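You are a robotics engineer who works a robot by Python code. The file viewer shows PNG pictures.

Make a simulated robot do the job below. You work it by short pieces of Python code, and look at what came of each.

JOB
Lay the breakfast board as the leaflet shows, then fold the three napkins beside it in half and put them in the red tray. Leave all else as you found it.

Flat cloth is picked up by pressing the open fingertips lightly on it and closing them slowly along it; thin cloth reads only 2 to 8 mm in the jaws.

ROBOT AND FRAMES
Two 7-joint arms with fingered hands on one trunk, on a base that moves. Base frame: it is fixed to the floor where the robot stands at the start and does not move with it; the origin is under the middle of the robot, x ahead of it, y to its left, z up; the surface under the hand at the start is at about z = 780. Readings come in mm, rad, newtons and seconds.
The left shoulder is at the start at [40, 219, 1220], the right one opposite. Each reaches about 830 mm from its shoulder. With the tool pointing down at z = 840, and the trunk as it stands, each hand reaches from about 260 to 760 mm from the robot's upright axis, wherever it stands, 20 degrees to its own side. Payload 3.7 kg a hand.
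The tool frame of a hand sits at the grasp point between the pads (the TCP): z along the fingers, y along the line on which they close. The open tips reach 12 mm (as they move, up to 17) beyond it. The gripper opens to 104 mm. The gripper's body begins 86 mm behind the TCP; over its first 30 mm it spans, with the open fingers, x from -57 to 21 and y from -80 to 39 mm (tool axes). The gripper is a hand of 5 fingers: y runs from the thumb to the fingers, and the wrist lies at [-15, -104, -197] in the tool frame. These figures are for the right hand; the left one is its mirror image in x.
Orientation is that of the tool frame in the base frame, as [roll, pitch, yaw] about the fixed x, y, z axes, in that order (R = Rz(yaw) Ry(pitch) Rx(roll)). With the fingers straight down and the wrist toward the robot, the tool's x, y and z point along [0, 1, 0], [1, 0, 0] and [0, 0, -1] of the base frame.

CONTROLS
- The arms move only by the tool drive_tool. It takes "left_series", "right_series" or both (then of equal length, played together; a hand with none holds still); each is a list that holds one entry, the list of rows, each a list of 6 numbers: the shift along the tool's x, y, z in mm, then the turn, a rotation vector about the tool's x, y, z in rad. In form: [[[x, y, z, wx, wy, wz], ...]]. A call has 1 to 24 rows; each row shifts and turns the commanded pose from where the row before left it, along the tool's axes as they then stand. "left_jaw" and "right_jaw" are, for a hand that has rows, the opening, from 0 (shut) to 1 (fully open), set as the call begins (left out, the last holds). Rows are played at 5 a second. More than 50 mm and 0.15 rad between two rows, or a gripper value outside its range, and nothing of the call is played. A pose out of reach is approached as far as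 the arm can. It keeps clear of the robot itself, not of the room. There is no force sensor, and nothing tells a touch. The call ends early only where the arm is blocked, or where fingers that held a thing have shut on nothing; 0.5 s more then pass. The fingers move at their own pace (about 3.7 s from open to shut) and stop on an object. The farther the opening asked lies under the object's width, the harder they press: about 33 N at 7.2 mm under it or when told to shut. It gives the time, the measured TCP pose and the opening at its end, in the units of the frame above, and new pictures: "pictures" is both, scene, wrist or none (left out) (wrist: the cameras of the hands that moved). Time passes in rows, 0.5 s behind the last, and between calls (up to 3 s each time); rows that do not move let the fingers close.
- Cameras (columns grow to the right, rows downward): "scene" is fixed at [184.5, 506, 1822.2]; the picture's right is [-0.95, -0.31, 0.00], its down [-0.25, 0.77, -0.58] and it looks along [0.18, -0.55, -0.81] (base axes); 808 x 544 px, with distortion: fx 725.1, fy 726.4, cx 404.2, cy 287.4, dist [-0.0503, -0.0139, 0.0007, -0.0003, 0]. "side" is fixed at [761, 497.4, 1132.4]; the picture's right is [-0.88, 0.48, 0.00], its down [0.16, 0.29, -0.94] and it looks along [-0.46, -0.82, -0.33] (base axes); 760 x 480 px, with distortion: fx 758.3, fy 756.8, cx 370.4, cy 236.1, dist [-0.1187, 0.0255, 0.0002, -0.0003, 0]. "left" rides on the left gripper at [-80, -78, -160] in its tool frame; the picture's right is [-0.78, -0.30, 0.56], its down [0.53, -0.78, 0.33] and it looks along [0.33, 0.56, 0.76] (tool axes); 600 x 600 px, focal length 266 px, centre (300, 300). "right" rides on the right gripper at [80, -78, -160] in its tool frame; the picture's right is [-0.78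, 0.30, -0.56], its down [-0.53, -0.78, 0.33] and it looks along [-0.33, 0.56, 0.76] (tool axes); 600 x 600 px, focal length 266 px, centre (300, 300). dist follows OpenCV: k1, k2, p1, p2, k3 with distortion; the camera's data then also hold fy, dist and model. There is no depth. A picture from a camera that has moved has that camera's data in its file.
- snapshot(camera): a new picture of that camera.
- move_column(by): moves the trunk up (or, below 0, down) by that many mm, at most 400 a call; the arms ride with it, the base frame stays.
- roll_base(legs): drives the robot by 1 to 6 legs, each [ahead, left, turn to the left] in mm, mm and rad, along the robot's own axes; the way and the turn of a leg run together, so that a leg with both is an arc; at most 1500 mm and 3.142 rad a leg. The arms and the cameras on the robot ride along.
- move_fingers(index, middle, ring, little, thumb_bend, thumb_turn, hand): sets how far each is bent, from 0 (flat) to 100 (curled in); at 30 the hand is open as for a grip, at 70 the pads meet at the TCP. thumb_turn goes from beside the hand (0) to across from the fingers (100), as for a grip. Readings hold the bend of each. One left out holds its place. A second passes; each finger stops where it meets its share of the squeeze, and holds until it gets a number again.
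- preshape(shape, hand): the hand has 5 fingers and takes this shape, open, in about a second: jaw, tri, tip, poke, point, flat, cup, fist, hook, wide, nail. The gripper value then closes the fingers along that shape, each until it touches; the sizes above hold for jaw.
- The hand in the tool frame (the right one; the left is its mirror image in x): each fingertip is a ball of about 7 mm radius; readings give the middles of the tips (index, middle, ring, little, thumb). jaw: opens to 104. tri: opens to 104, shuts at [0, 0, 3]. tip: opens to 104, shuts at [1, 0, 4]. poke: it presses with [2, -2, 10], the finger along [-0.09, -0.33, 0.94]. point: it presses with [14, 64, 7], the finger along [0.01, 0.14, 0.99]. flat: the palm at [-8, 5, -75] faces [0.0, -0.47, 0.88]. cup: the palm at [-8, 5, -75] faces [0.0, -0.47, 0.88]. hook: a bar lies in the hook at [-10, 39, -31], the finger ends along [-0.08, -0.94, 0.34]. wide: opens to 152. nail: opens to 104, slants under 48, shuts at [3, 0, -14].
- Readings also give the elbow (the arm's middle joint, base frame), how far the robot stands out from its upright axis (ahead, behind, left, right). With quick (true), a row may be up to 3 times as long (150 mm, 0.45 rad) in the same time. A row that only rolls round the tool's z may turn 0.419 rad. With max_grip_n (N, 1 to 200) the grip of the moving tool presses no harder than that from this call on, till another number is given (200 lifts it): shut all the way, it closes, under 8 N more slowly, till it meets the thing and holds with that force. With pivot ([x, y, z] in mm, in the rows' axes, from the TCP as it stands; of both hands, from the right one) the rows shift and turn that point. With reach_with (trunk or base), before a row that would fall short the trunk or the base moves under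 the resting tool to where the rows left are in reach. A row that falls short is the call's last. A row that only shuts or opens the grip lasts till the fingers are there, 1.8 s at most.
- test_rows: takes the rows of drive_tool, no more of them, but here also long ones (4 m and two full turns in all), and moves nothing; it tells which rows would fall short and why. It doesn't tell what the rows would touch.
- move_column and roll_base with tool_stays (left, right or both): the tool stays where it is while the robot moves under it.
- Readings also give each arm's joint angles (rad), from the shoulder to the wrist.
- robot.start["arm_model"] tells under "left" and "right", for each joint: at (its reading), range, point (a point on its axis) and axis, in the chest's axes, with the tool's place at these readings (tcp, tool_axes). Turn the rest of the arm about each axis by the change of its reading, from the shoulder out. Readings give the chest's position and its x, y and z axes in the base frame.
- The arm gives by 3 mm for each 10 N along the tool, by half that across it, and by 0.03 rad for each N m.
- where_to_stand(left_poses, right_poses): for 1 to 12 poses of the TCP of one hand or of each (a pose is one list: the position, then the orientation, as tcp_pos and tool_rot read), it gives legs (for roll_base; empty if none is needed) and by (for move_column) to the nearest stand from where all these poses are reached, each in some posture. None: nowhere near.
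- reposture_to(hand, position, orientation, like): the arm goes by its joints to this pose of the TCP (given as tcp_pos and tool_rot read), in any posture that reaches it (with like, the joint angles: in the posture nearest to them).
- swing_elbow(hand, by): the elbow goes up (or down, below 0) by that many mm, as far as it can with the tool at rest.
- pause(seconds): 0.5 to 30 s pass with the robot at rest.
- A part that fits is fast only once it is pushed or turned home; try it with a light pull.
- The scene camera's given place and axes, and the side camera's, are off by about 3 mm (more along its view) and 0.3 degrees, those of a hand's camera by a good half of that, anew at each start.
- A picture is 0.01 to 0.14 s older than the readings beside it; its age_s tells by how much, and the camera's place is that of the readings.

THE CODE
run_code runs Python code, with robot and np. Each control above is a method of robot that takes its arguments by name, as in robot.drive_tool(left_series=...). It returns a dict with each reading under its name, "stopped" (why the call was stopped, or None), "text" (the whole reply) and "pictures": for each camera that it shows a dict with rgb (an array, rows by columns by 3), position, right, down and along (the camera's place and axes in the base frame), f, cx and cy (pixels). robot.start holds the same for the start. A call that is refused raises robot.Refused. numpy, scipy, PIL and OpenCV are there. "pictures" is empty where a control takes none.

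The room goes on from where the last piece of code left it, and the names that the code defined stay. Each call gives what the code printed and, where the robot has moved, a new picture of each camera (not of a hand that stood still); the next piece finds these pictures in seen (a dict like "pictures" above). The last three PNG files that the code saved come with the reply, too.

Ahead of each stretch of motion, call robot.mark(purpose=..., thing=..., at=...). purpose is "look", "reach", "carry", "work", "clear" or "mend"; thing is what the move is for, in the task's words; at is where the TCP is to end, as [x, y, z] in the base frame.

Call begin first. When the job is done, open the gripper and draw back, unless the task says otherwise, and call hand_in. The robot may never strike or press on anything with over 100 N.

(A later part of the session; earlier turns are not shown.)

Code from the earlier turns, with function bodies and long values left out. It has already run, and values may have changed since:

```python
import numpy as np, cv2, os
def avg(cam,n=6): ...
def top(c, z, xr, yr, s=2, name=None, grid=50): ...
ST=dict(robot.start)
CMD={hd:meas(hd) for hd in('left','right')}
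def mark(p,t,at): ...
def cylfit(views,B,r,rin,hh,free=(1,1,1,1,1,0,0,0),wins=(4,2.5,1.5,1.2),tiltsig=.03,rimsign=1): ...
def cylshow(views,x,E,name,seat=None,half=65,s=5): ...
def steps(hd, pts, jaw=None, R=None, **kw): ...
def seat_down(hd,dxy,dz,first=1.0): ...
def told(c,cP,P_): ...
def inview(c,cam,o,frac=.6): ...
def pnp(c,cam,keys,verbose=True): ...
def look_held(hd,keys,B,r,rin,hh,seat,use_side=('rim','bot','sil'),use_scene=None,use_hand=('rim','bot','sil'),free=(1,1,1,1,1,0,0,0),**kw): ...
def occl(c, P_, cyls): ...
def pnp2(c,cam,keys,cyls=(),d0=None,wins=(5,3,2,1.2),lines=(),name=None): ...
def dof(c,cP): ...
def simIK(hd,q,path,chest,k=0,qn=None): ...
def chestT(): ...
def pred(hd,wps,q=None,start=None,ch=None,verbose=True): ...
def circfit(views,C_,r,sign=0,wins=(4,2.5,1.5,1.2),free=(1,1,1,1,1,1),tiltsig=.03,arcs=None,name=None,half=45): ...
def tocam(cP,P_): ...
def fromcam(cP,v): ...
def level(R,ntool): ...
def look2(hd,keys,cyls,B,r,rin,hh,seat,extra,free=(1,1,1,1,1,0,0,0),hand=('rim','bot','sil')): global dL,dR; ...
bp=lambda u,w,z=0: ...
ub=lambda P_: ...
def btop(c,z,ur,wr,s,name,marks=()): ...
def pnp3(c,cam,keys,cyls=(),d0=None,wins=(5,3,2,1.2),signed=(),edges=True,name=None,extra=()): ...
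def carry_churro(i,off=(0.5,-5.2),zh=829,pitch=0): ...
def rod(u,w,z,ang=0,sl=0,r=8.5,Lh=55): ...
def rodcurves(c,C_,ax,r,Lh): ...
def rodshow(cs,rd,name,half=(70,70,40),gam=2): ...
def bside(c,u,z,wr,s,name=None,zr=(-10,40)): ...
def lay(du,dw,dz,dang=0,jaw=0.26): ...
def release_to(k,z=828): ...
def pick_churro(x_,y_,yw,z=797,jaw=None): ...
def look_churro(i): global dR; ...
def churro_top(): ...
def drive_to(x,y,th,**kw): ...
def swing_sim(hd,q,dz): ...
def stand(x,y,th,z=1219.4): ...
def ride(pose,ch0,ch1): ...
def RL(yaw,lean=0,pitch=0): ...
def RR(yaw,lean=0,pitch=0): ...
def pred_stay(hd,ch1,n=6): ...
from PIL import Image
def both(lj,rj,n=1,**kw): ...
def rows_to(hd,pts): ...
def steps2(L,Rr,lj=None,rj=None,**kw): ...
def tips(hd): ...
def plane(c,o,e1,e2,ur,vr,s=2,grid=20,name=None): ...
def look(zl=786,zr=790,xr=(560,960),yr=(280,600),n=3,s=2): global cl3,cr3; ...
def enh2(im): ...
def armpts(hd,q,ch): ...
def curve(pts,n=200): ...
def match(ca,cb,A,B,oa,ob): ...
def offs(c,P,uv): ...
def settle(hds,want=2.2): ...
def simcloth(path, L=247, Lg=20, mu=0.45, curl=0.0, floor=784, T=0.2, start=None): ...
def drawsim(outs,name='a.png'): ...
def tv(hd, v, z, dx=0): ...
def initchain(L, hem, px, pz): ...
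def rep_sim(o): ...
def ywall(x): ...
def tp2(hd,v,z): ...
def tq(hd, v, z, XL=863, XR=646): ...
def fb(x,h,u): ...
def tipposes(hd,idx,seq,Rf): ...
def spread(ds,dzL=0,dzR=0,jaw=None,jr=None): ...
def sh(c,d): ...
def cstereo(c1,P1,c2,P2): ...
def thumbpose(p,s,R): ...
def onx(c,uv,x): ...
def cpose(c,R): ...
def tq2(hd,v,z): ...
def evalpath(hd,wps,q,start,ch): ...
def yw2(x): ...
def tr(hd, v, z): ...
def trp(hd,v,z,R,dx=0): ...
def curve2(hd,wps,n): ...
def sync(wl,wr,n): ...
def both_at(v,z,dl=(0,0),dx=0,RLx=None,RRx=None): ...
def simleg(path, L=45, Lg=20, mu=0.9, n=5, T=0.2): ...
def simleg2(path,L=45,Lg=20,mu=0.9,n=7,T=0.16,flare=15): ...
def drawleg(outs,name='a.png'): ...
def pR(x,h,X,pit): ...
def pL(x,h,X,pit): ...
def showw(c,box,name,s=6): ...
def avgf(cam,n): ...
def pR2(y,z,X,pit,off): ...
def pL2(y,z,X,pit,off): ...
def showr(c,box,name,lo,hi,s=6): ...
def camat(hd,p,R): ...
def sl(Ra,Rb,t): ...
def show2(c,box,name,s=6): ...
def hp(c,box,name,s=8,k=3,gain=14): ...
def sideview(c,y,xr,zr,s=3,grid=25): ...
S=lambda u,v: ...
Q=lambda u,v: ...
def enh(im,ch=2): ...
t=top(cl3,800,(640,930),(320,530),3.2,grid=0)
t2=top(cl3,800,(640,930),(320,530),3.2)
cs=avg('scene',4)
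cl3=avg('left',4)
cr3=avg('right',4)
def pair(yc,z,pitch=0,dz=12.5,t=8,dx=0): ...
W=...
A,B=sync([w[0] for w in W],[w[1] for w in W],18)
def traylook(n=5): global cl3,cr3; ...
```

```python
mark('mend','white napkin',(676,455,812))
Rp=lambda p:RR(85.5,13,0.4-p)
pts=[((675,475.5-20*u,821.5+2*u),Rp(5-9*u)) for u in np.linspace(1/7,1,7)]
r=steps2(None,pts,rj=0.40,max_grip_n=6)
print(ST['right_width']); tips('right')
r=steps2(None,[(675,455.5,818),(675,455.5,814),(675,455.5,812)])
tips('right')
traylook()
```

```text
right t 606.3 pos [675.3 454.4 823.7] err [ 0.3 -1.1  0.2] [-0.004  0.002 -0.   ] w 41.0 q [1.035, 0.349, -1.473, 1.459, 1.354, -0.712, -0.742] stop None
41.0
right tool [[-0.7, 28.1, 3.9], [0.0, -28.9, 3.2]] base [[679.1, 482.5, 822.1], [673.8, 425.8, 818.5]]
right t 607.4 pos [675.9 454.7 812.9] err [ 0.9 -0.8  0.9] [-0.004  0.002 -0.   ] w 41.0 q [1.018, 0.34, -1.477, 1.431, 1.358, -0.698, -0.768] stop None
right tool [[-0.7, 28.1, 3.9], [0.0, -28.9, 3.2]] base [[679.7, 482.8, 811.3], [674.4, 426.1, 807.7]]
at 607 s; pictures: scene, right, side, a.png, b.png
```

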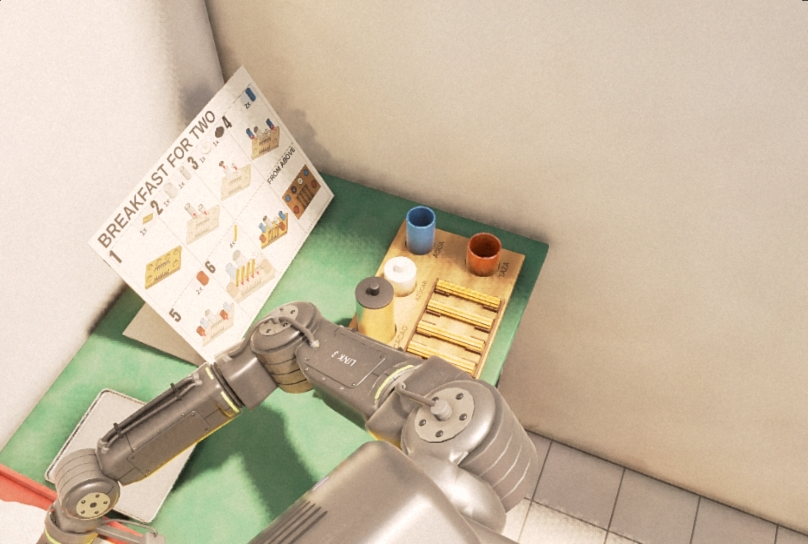

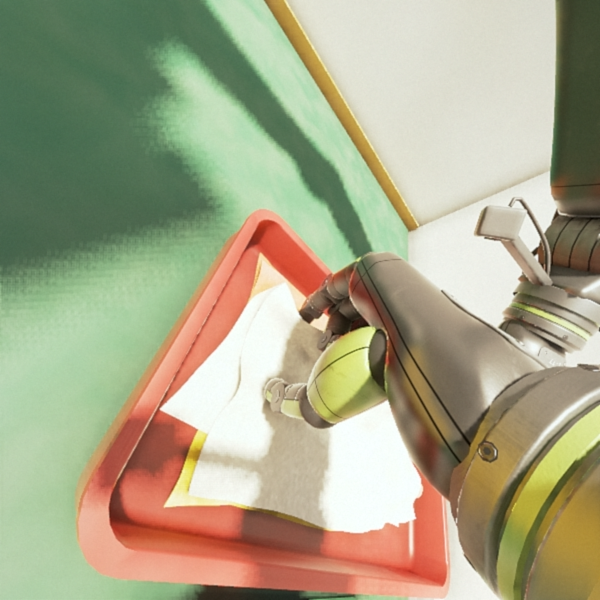

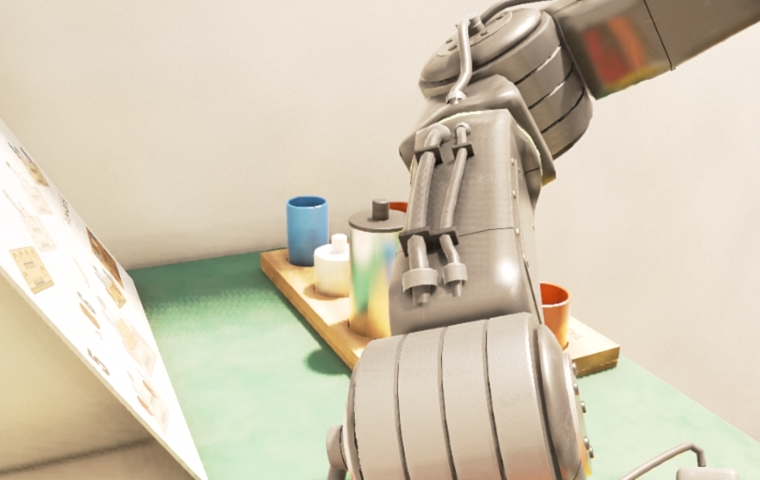

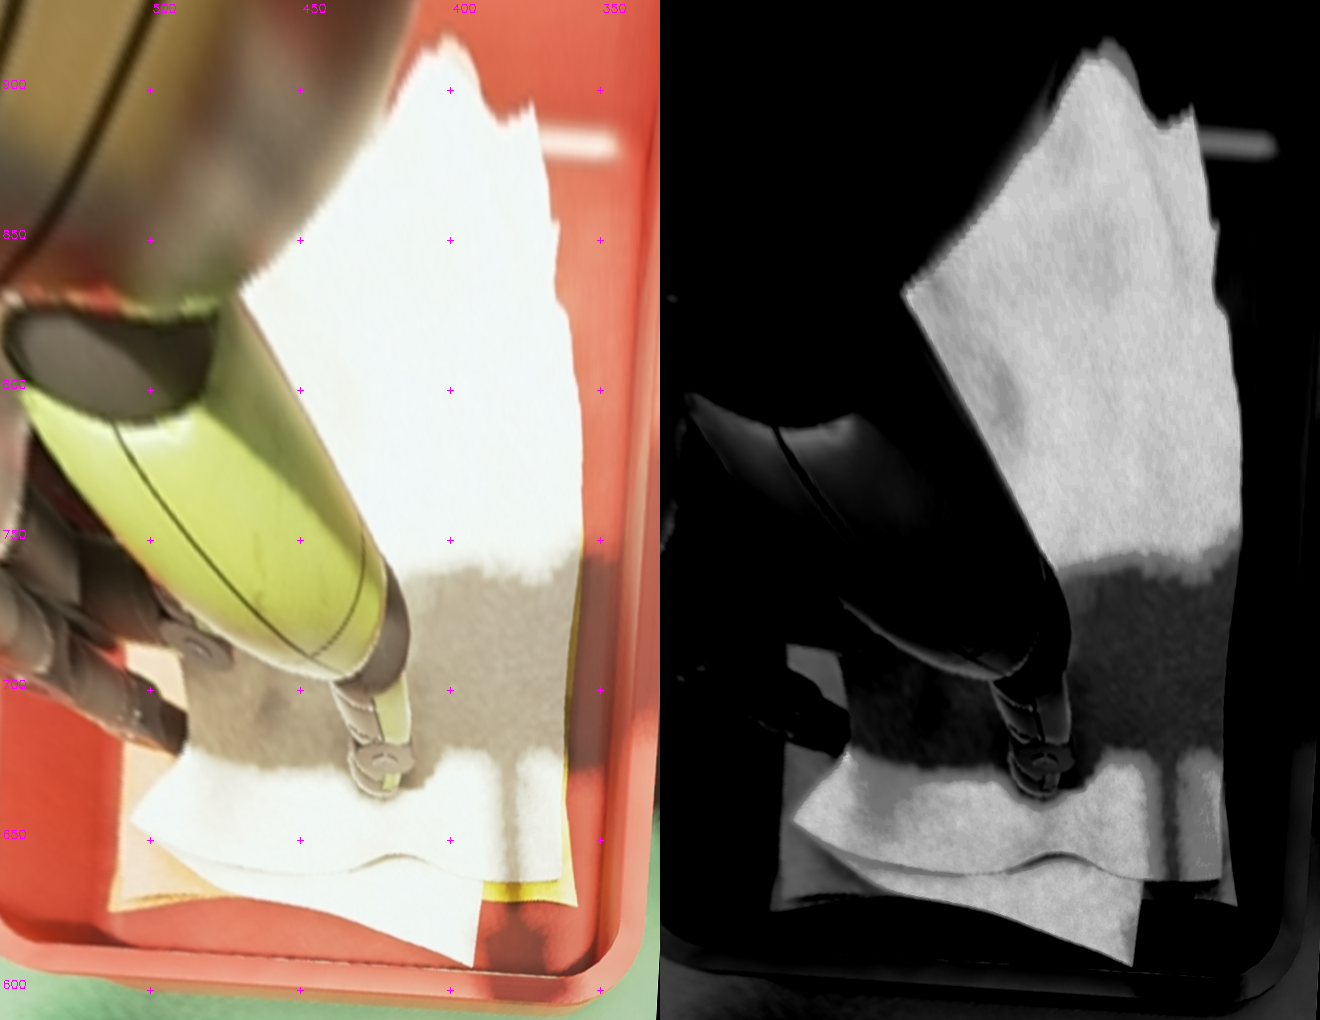

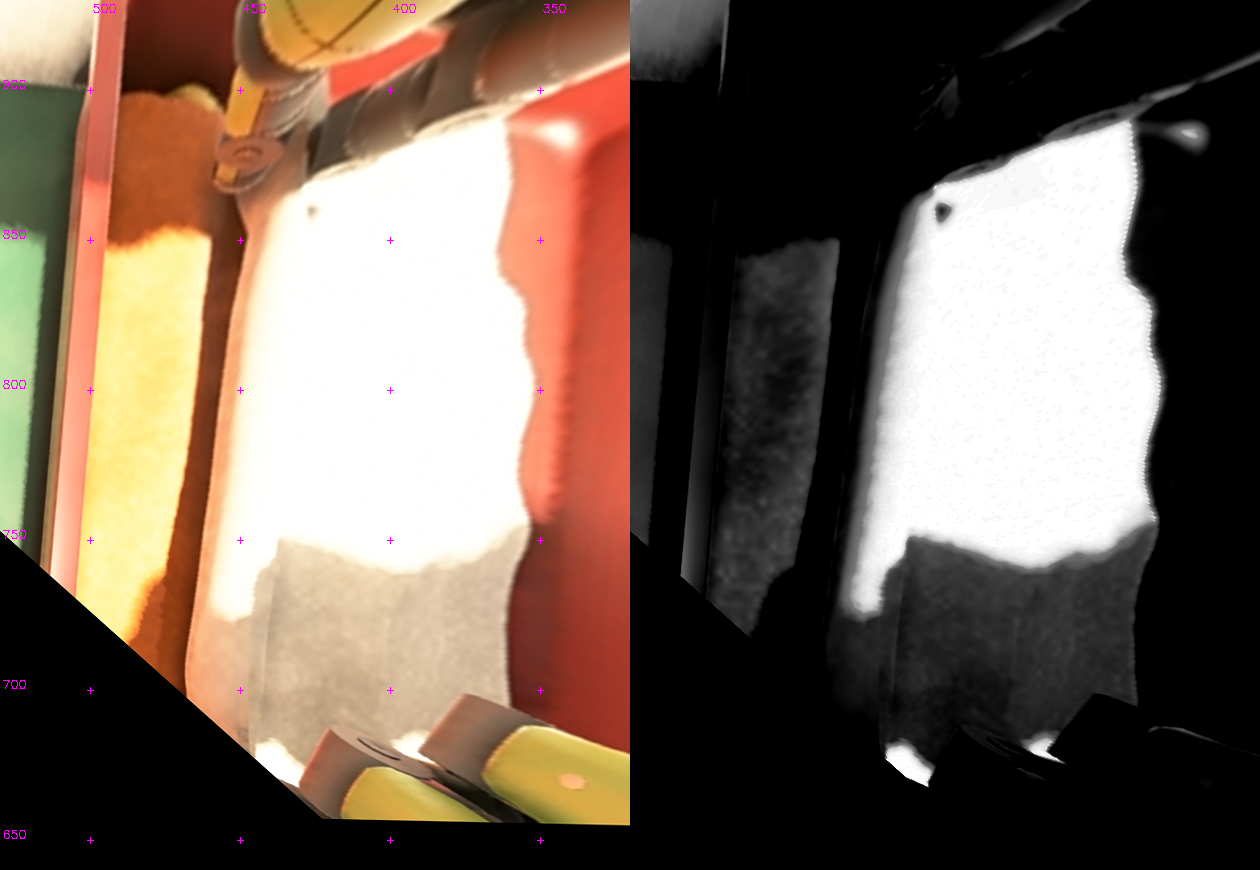

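```python
pts=[(675,455.5+7.5*u,811.5) for u in np.linspace(1/4,1,4)]
r=steps2(None,pts,rj=0.255,max_grip_n=6)
print(ST['right_width']); tips('right')
traylook()
```

```text
right t 608.4 pos [675.1 463.  811.7] err [0.1 0.  0.2] [-0.004  0.002 -0.   ] w 25.0 q [1.016, 0.319, -1.48, 1.422, 1.34, -0.696, -0.75] stop None
25.0
right tool [[0.2, 20.2, 4.3], [-0.1, -20.9, 2.6]] base [[677.5, 483.3, 808.9], [674.1, 442.3, 807.7]]
at 608 s; pictures: scene, right, side, a.png, b.png
```

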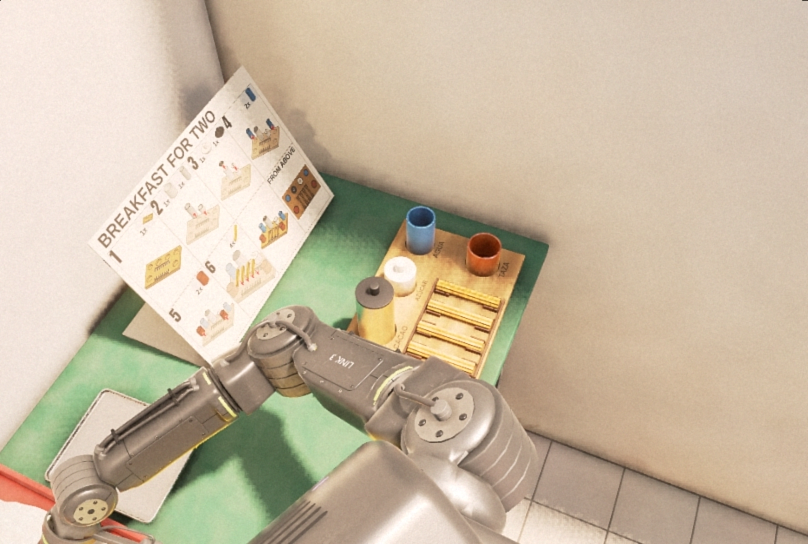

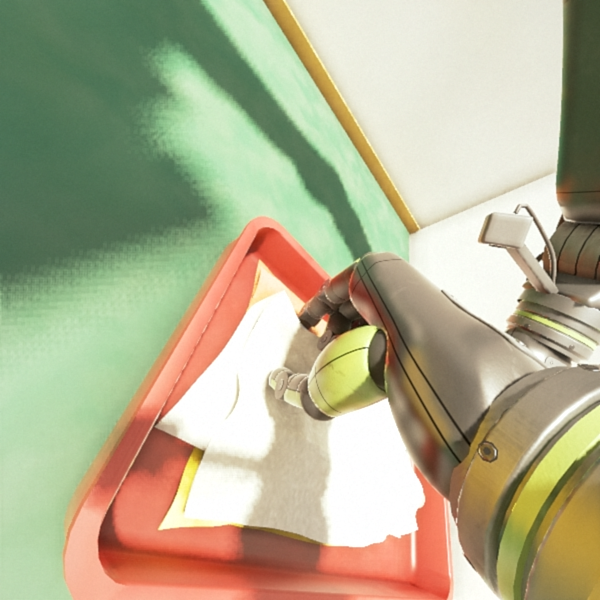

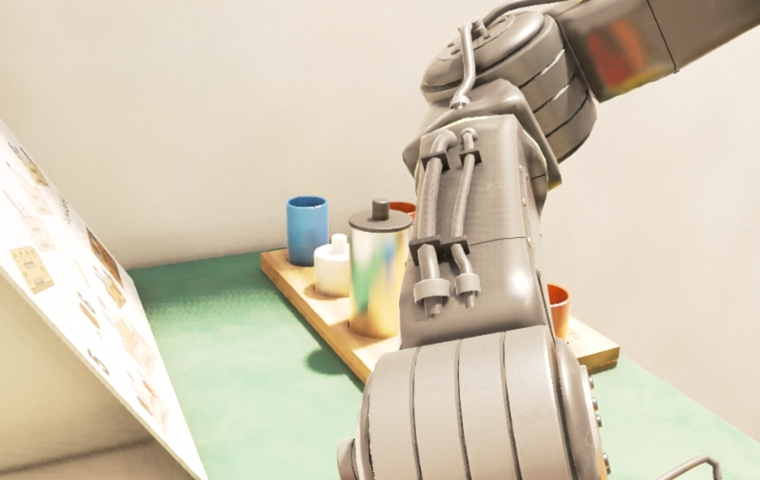

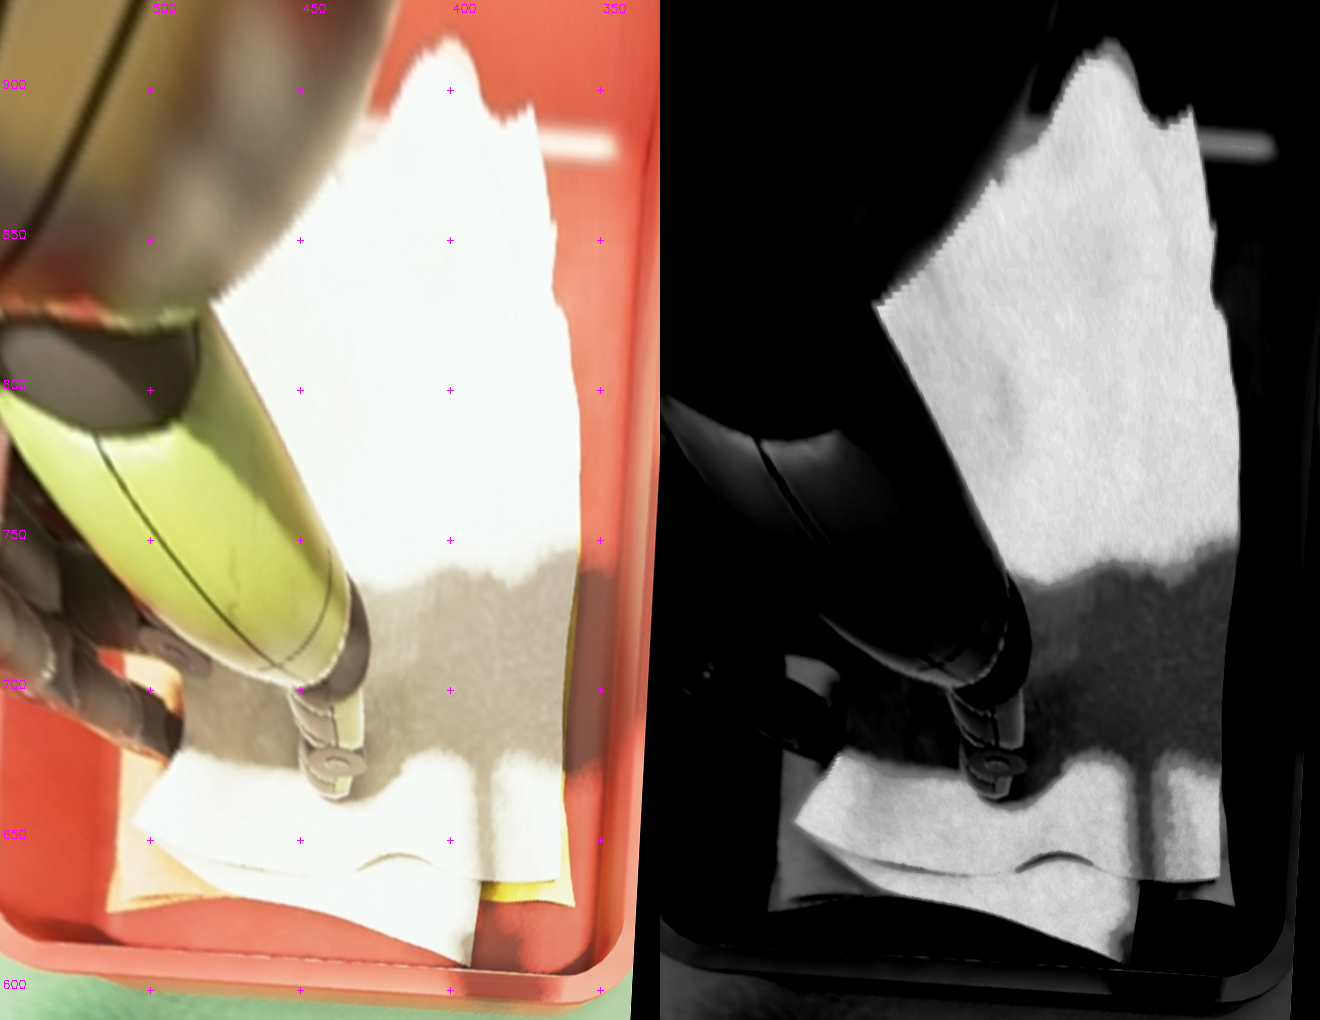

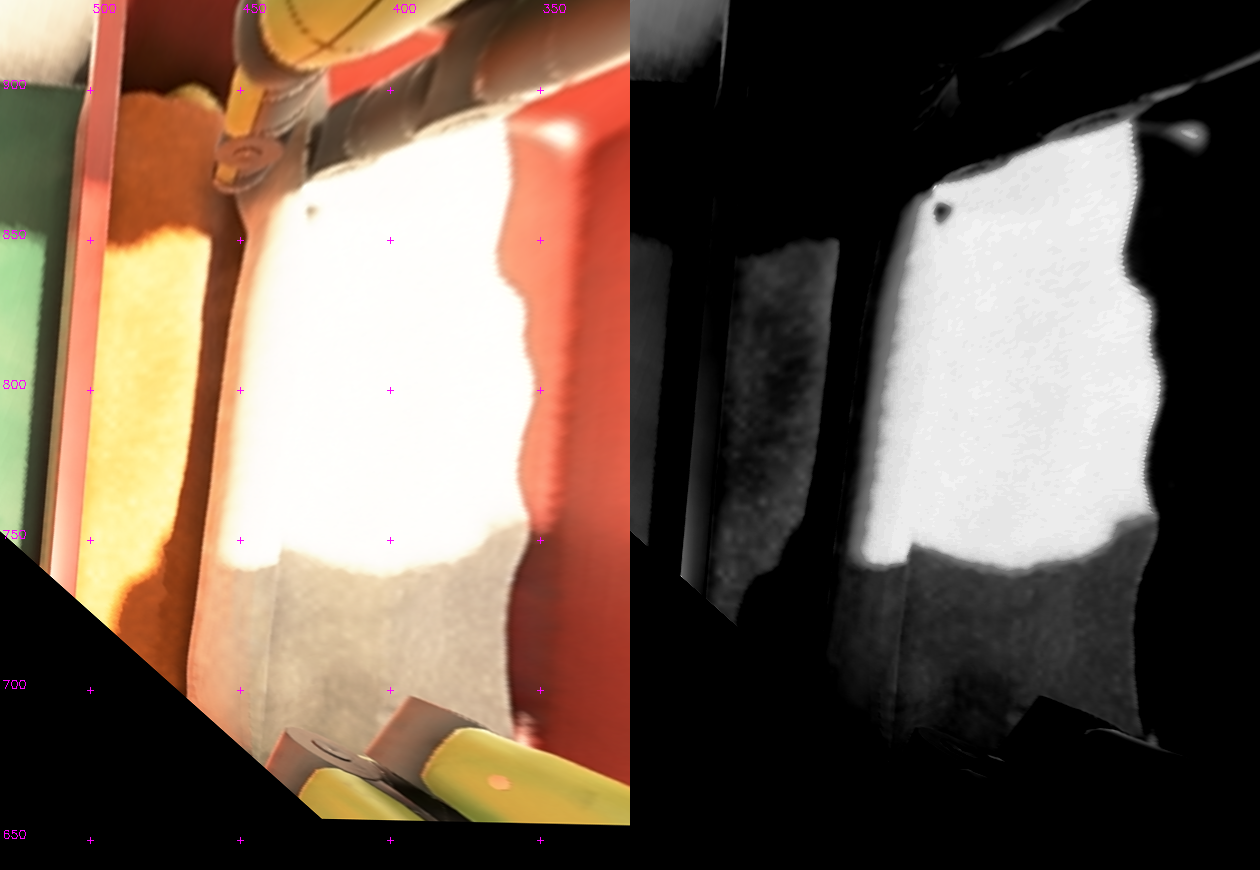

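```python
r=steps2(None,[((675,462.5,811),Rp(-6.5)),((675,462.5,809.5),Rp(-9))])
tips('right')
pts=[(675,462.5+6*u,809.5-1.2*u) for u in np.linspace(1/3,1,3)]
r=steps2(None,pts,rj=0.135,max_grip_n=6)
print(ST['right_width']); tips('right')
traylook()
```

```text
right t 609.8 pos [675.2 462.7 810.1] err [0.2 0.2 0.6] [-0.004 -0.002 -0.   ] w 25.5 q [0.965, 0.349, -1.438, 1.415, 1.433, -0.639, -0.874] stop None
right tool [[0.2, 20.2, 4.3], [-0.1, -20.9, 2.6]] base [[677.6, 483.2, 809.1], [674.3, 442.5, 804.3]]
right t 610.9 pos [675.  468.5 808.8] err [0.  0.  0.5] [-0.006 -0.002 -0.001] w 12.0 q [0.963, 0.333, -1.44, 1.407, 1.422, -0.635, -0.864] stop None
12.0
right tool [[1.1, 7.9, 1.9], [-0.4, -8.5, 1.1]] base [[675.0, 476.7, 808.0], [675.0, 460.2, 806.5]]
at 611 s; pictures: scene, right, side, a.png, b.png
```

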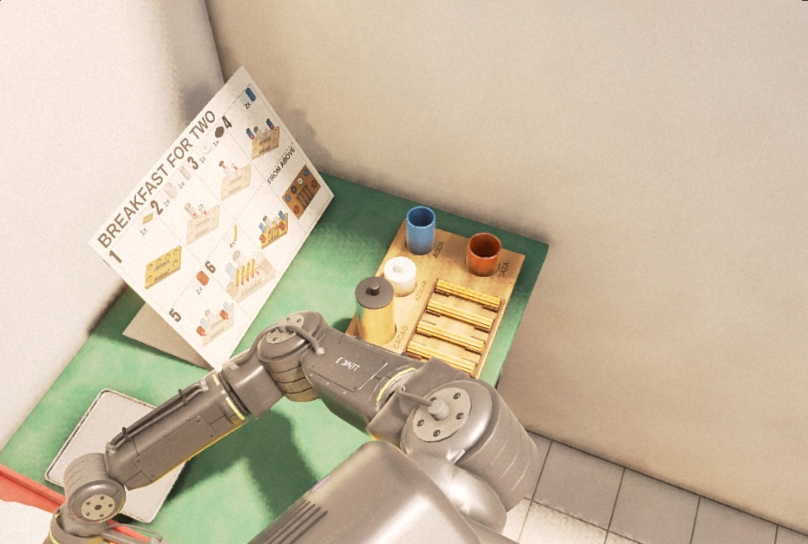

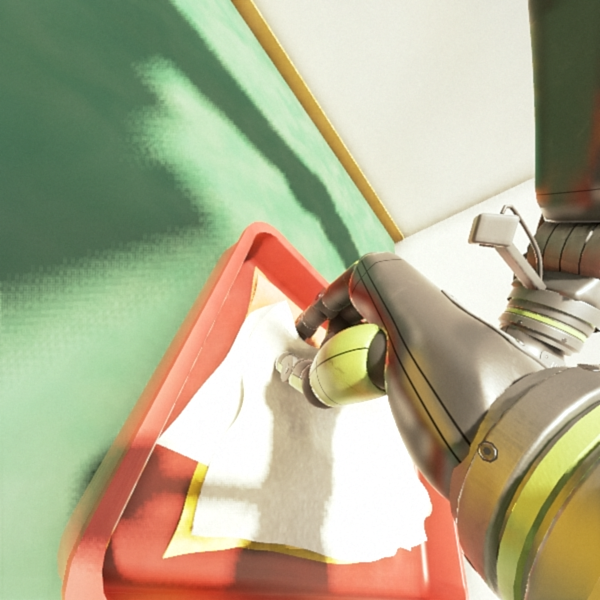

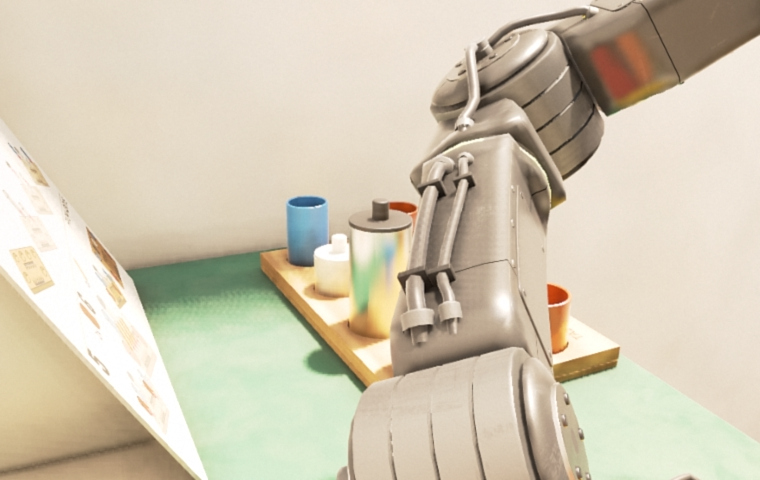

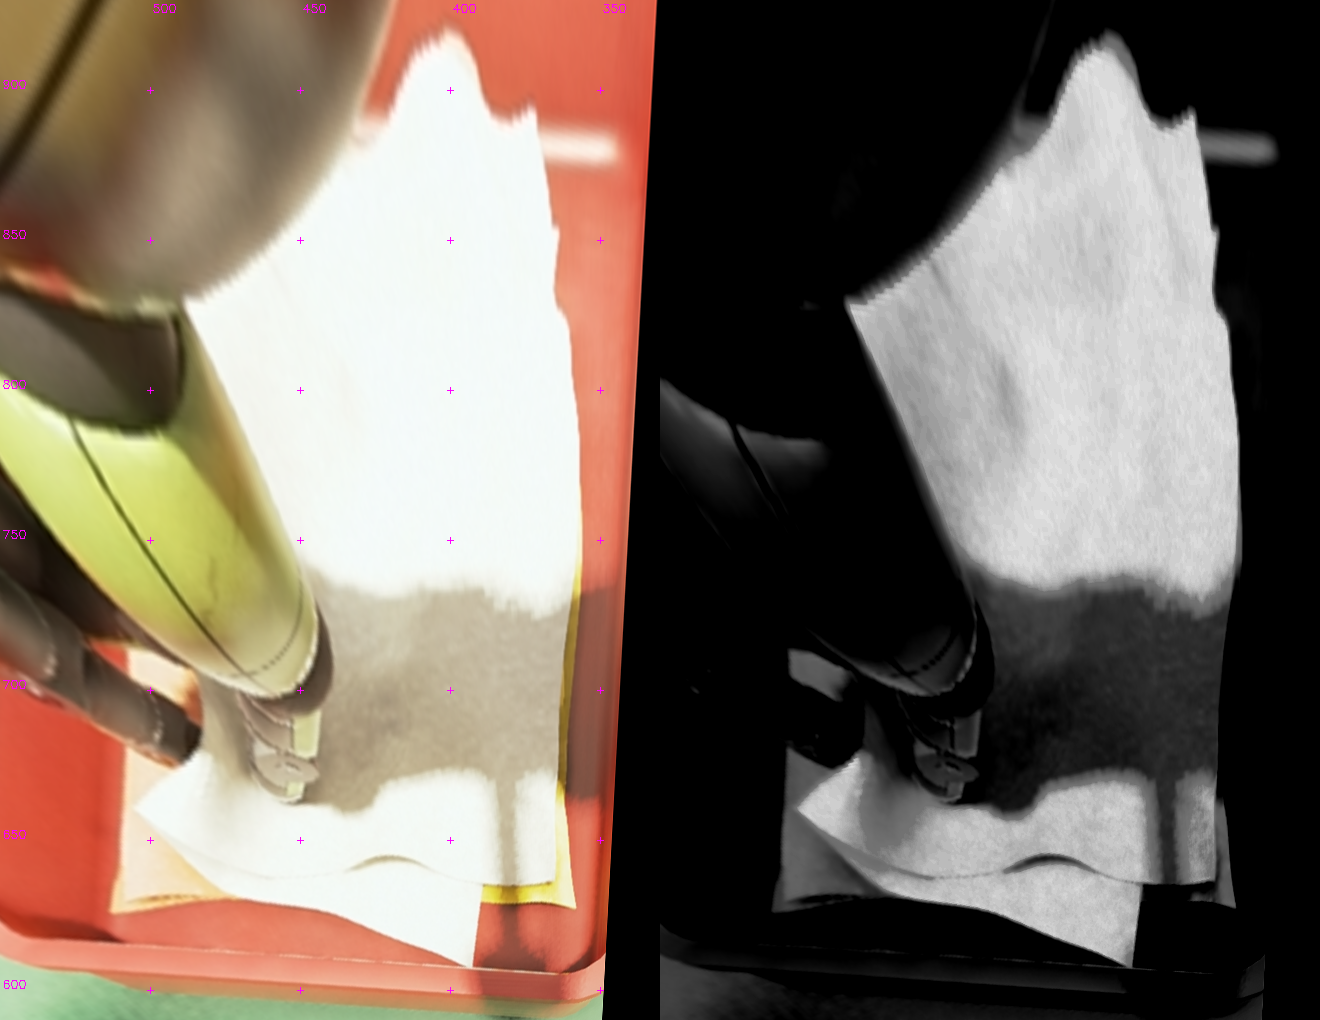

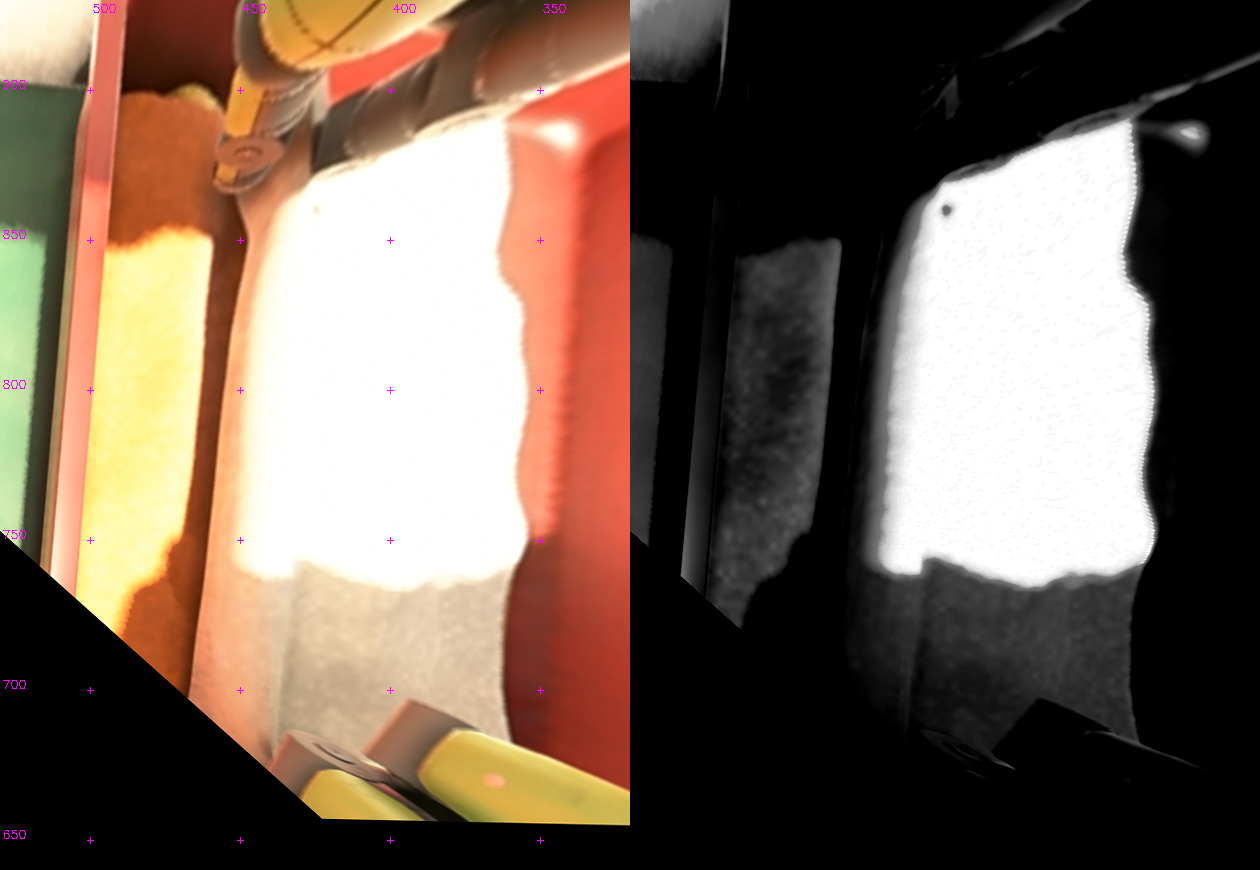

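```python
pts=[((675,468.5-15*u,811+6*min(1,2*u)),Rp(-9-2*u)) for u in np.linspace(1/7,1,7)]
r=steps2(None,pts,rj=0.42,max_grip_n=6)
print(ST['right_width']); t=tips('right')
dz=801.5-t[4][2]; p0=CMD['right'][0].copy()
r=steps2(None,[tuple(p0+[0,0,dz*u]) for u in (0.5,0.85,1)])
t=tips('right'); p1=CMD['right'][0].copy()
r=steps2(None,[tuple(p1+[0,11*u,0]) for u in (0.25,0.5,0.75,1)])
print(ST['right_width']); tips('right')
traylook()
```

```text
right t 613.1 pos [675.9 453.5 817.5] err [0.9 0.  0.5] [ 0.001 -0.002 -0.001] w 43.8 q [0.963, 0.387, -1.424, 1.433, 1.511, -0.621, -0.942] stop None
43.8
right tool [[0.1, 29.3, 4.6], [-0.3, -29.6, 2.4]] base [[679.2, 482.9, 818.9], [674.5, 425.0, 809.4]]
right t 613.9 pos [675.8 453.8 811.1] err [0.8 0.3 2. ] [ 0.    -0.002 -0.   ] w 43.8 q [0.951, 0.38, -1.422, 1.415, 1.515, -0.616, -0.962] stop None
right tool [[0.1, 29.3, 4.6], [-0.3, -29.6, 2.4]] base [[679.1, 483.2, 812.5], [674.4, 425.3, 803.0]]
right t 615.0 pos [675.7 464.3 810.7] err [ 0.7 -0.2  1.6] [-0.002 -0.001 -0.001] w 44.7 q [0.955, 0.354, -1.431, 1.405, 1.489, -0.613, -0.93] stop None
44.7
right tool [[0.1, 29.3, 4.6], [-0.3, -29.6, 2.4]] base [[679.0, 493.7, 812.0], [674.3, 435.7, 802.7]]
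at 615 s; pictures: scene, right, side, a.png, b.png
```

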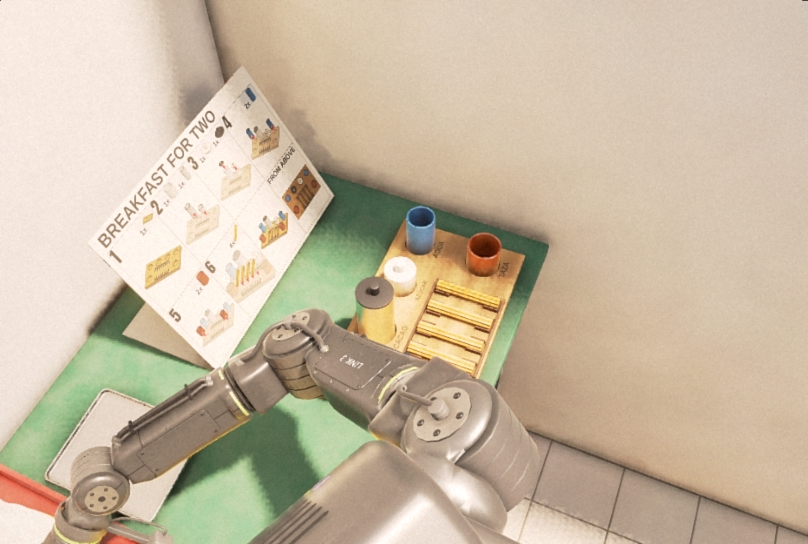

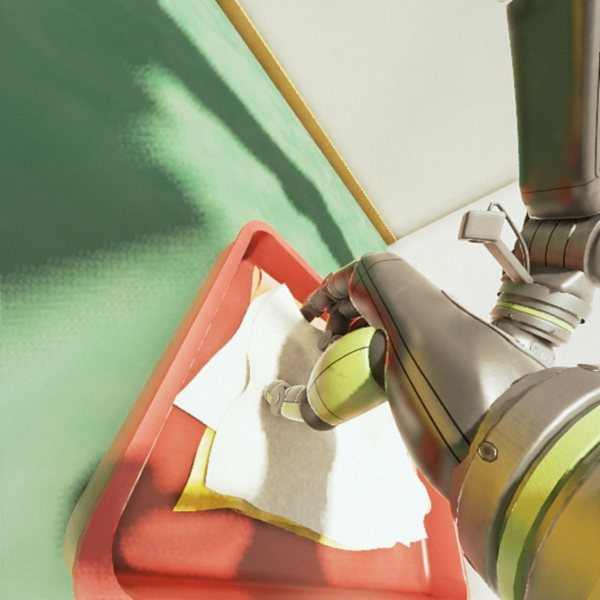

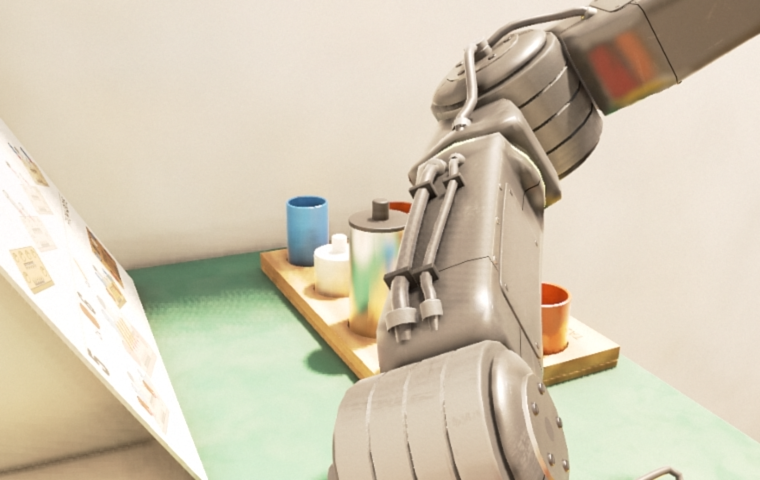

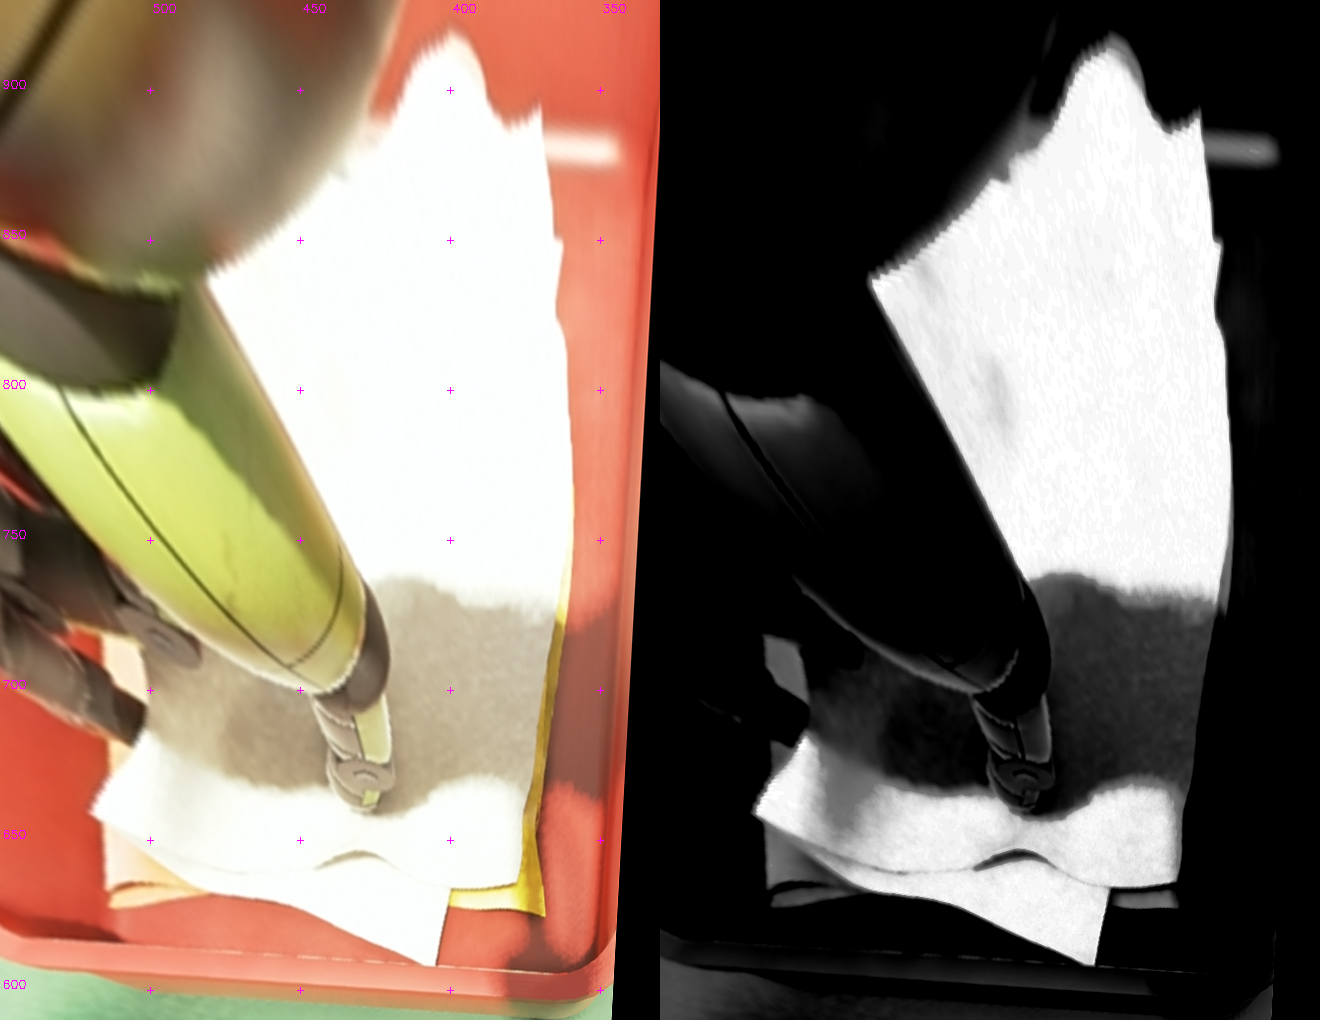

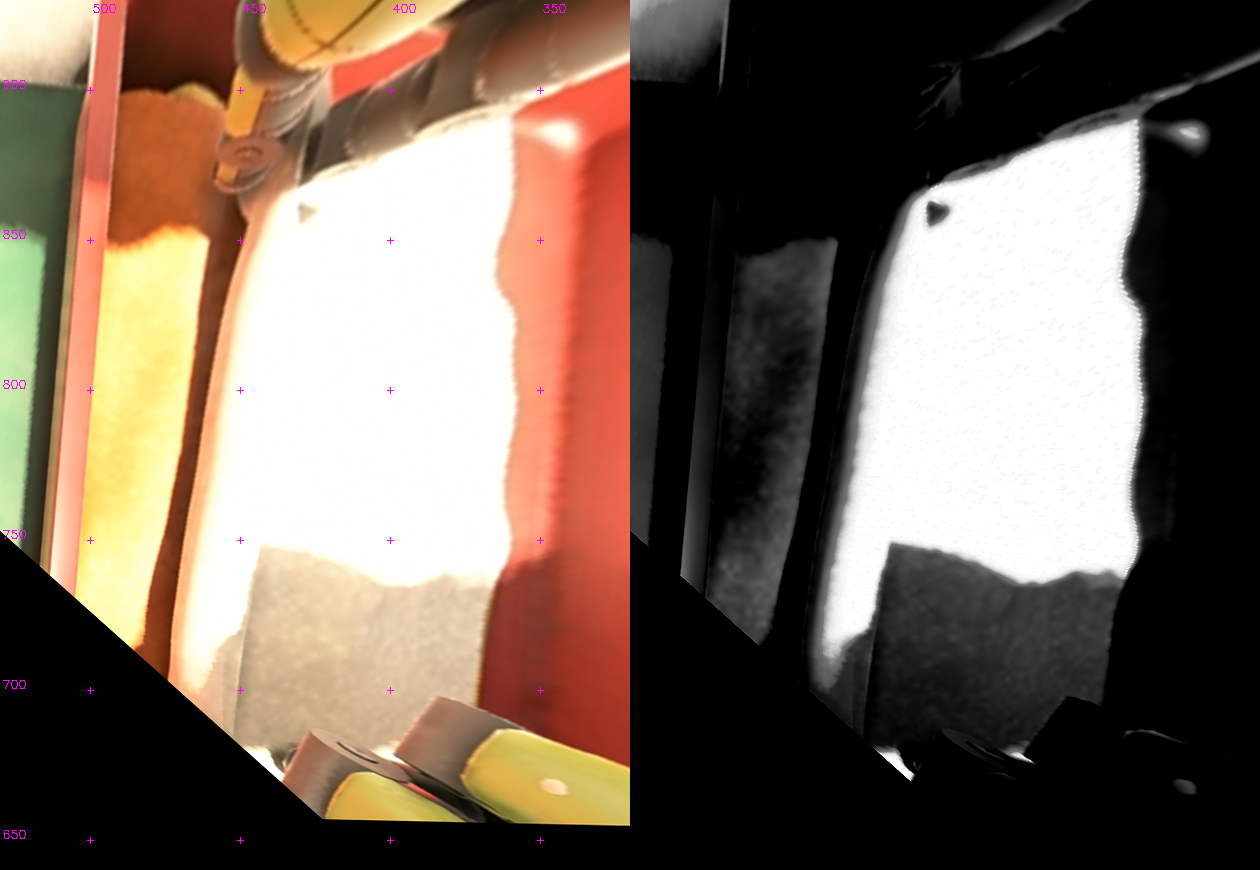

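```python
r=steps2(None,[tuple(p1+[0,11*u,0]) for u in (0.75,0.45,0.15,-0.1)])
t=tips('right'); print(ST['right_width'])
p2=CMD['right'][0].copy()+[0,0,2.6]
r=steps2(None,[tuple(p2)])
t=tips('right')
traylook()
```

```text
right t 616.3 pos [675.8 453.6 811.1] err [0.8 1.2 2. ] [ 0.    -0.002 -0.   ] w 42.8 q [0.948, 0.382, -1.417, 1.415, 1.513, -0.62, -0.962] stop None
right tool [[0.1, 29.3, 4.6], [0.8, -28.6, 3.2]] base [[679.1, 483.0, 812.5], [673.6, 426.3, 802.2]]
42.8
right t 616.8 pos [675.8 452.7 811.8] err [0.8 0.3 0.1] [-0.002 -0.001 -0.001] w 45.0 q [0.949, 0.384, -1.417, 1.419, 1.511, -0.621, -0.958] stop None
right tool [[0.1, 29.3, 4.6], [-0.2, -31.0, 2.9]] base [[679.1, 482.1, 813.1], [674.3, 422.9, 803.0]]
at 617 s; pictures: scene, right, side, a.png, b.png
```

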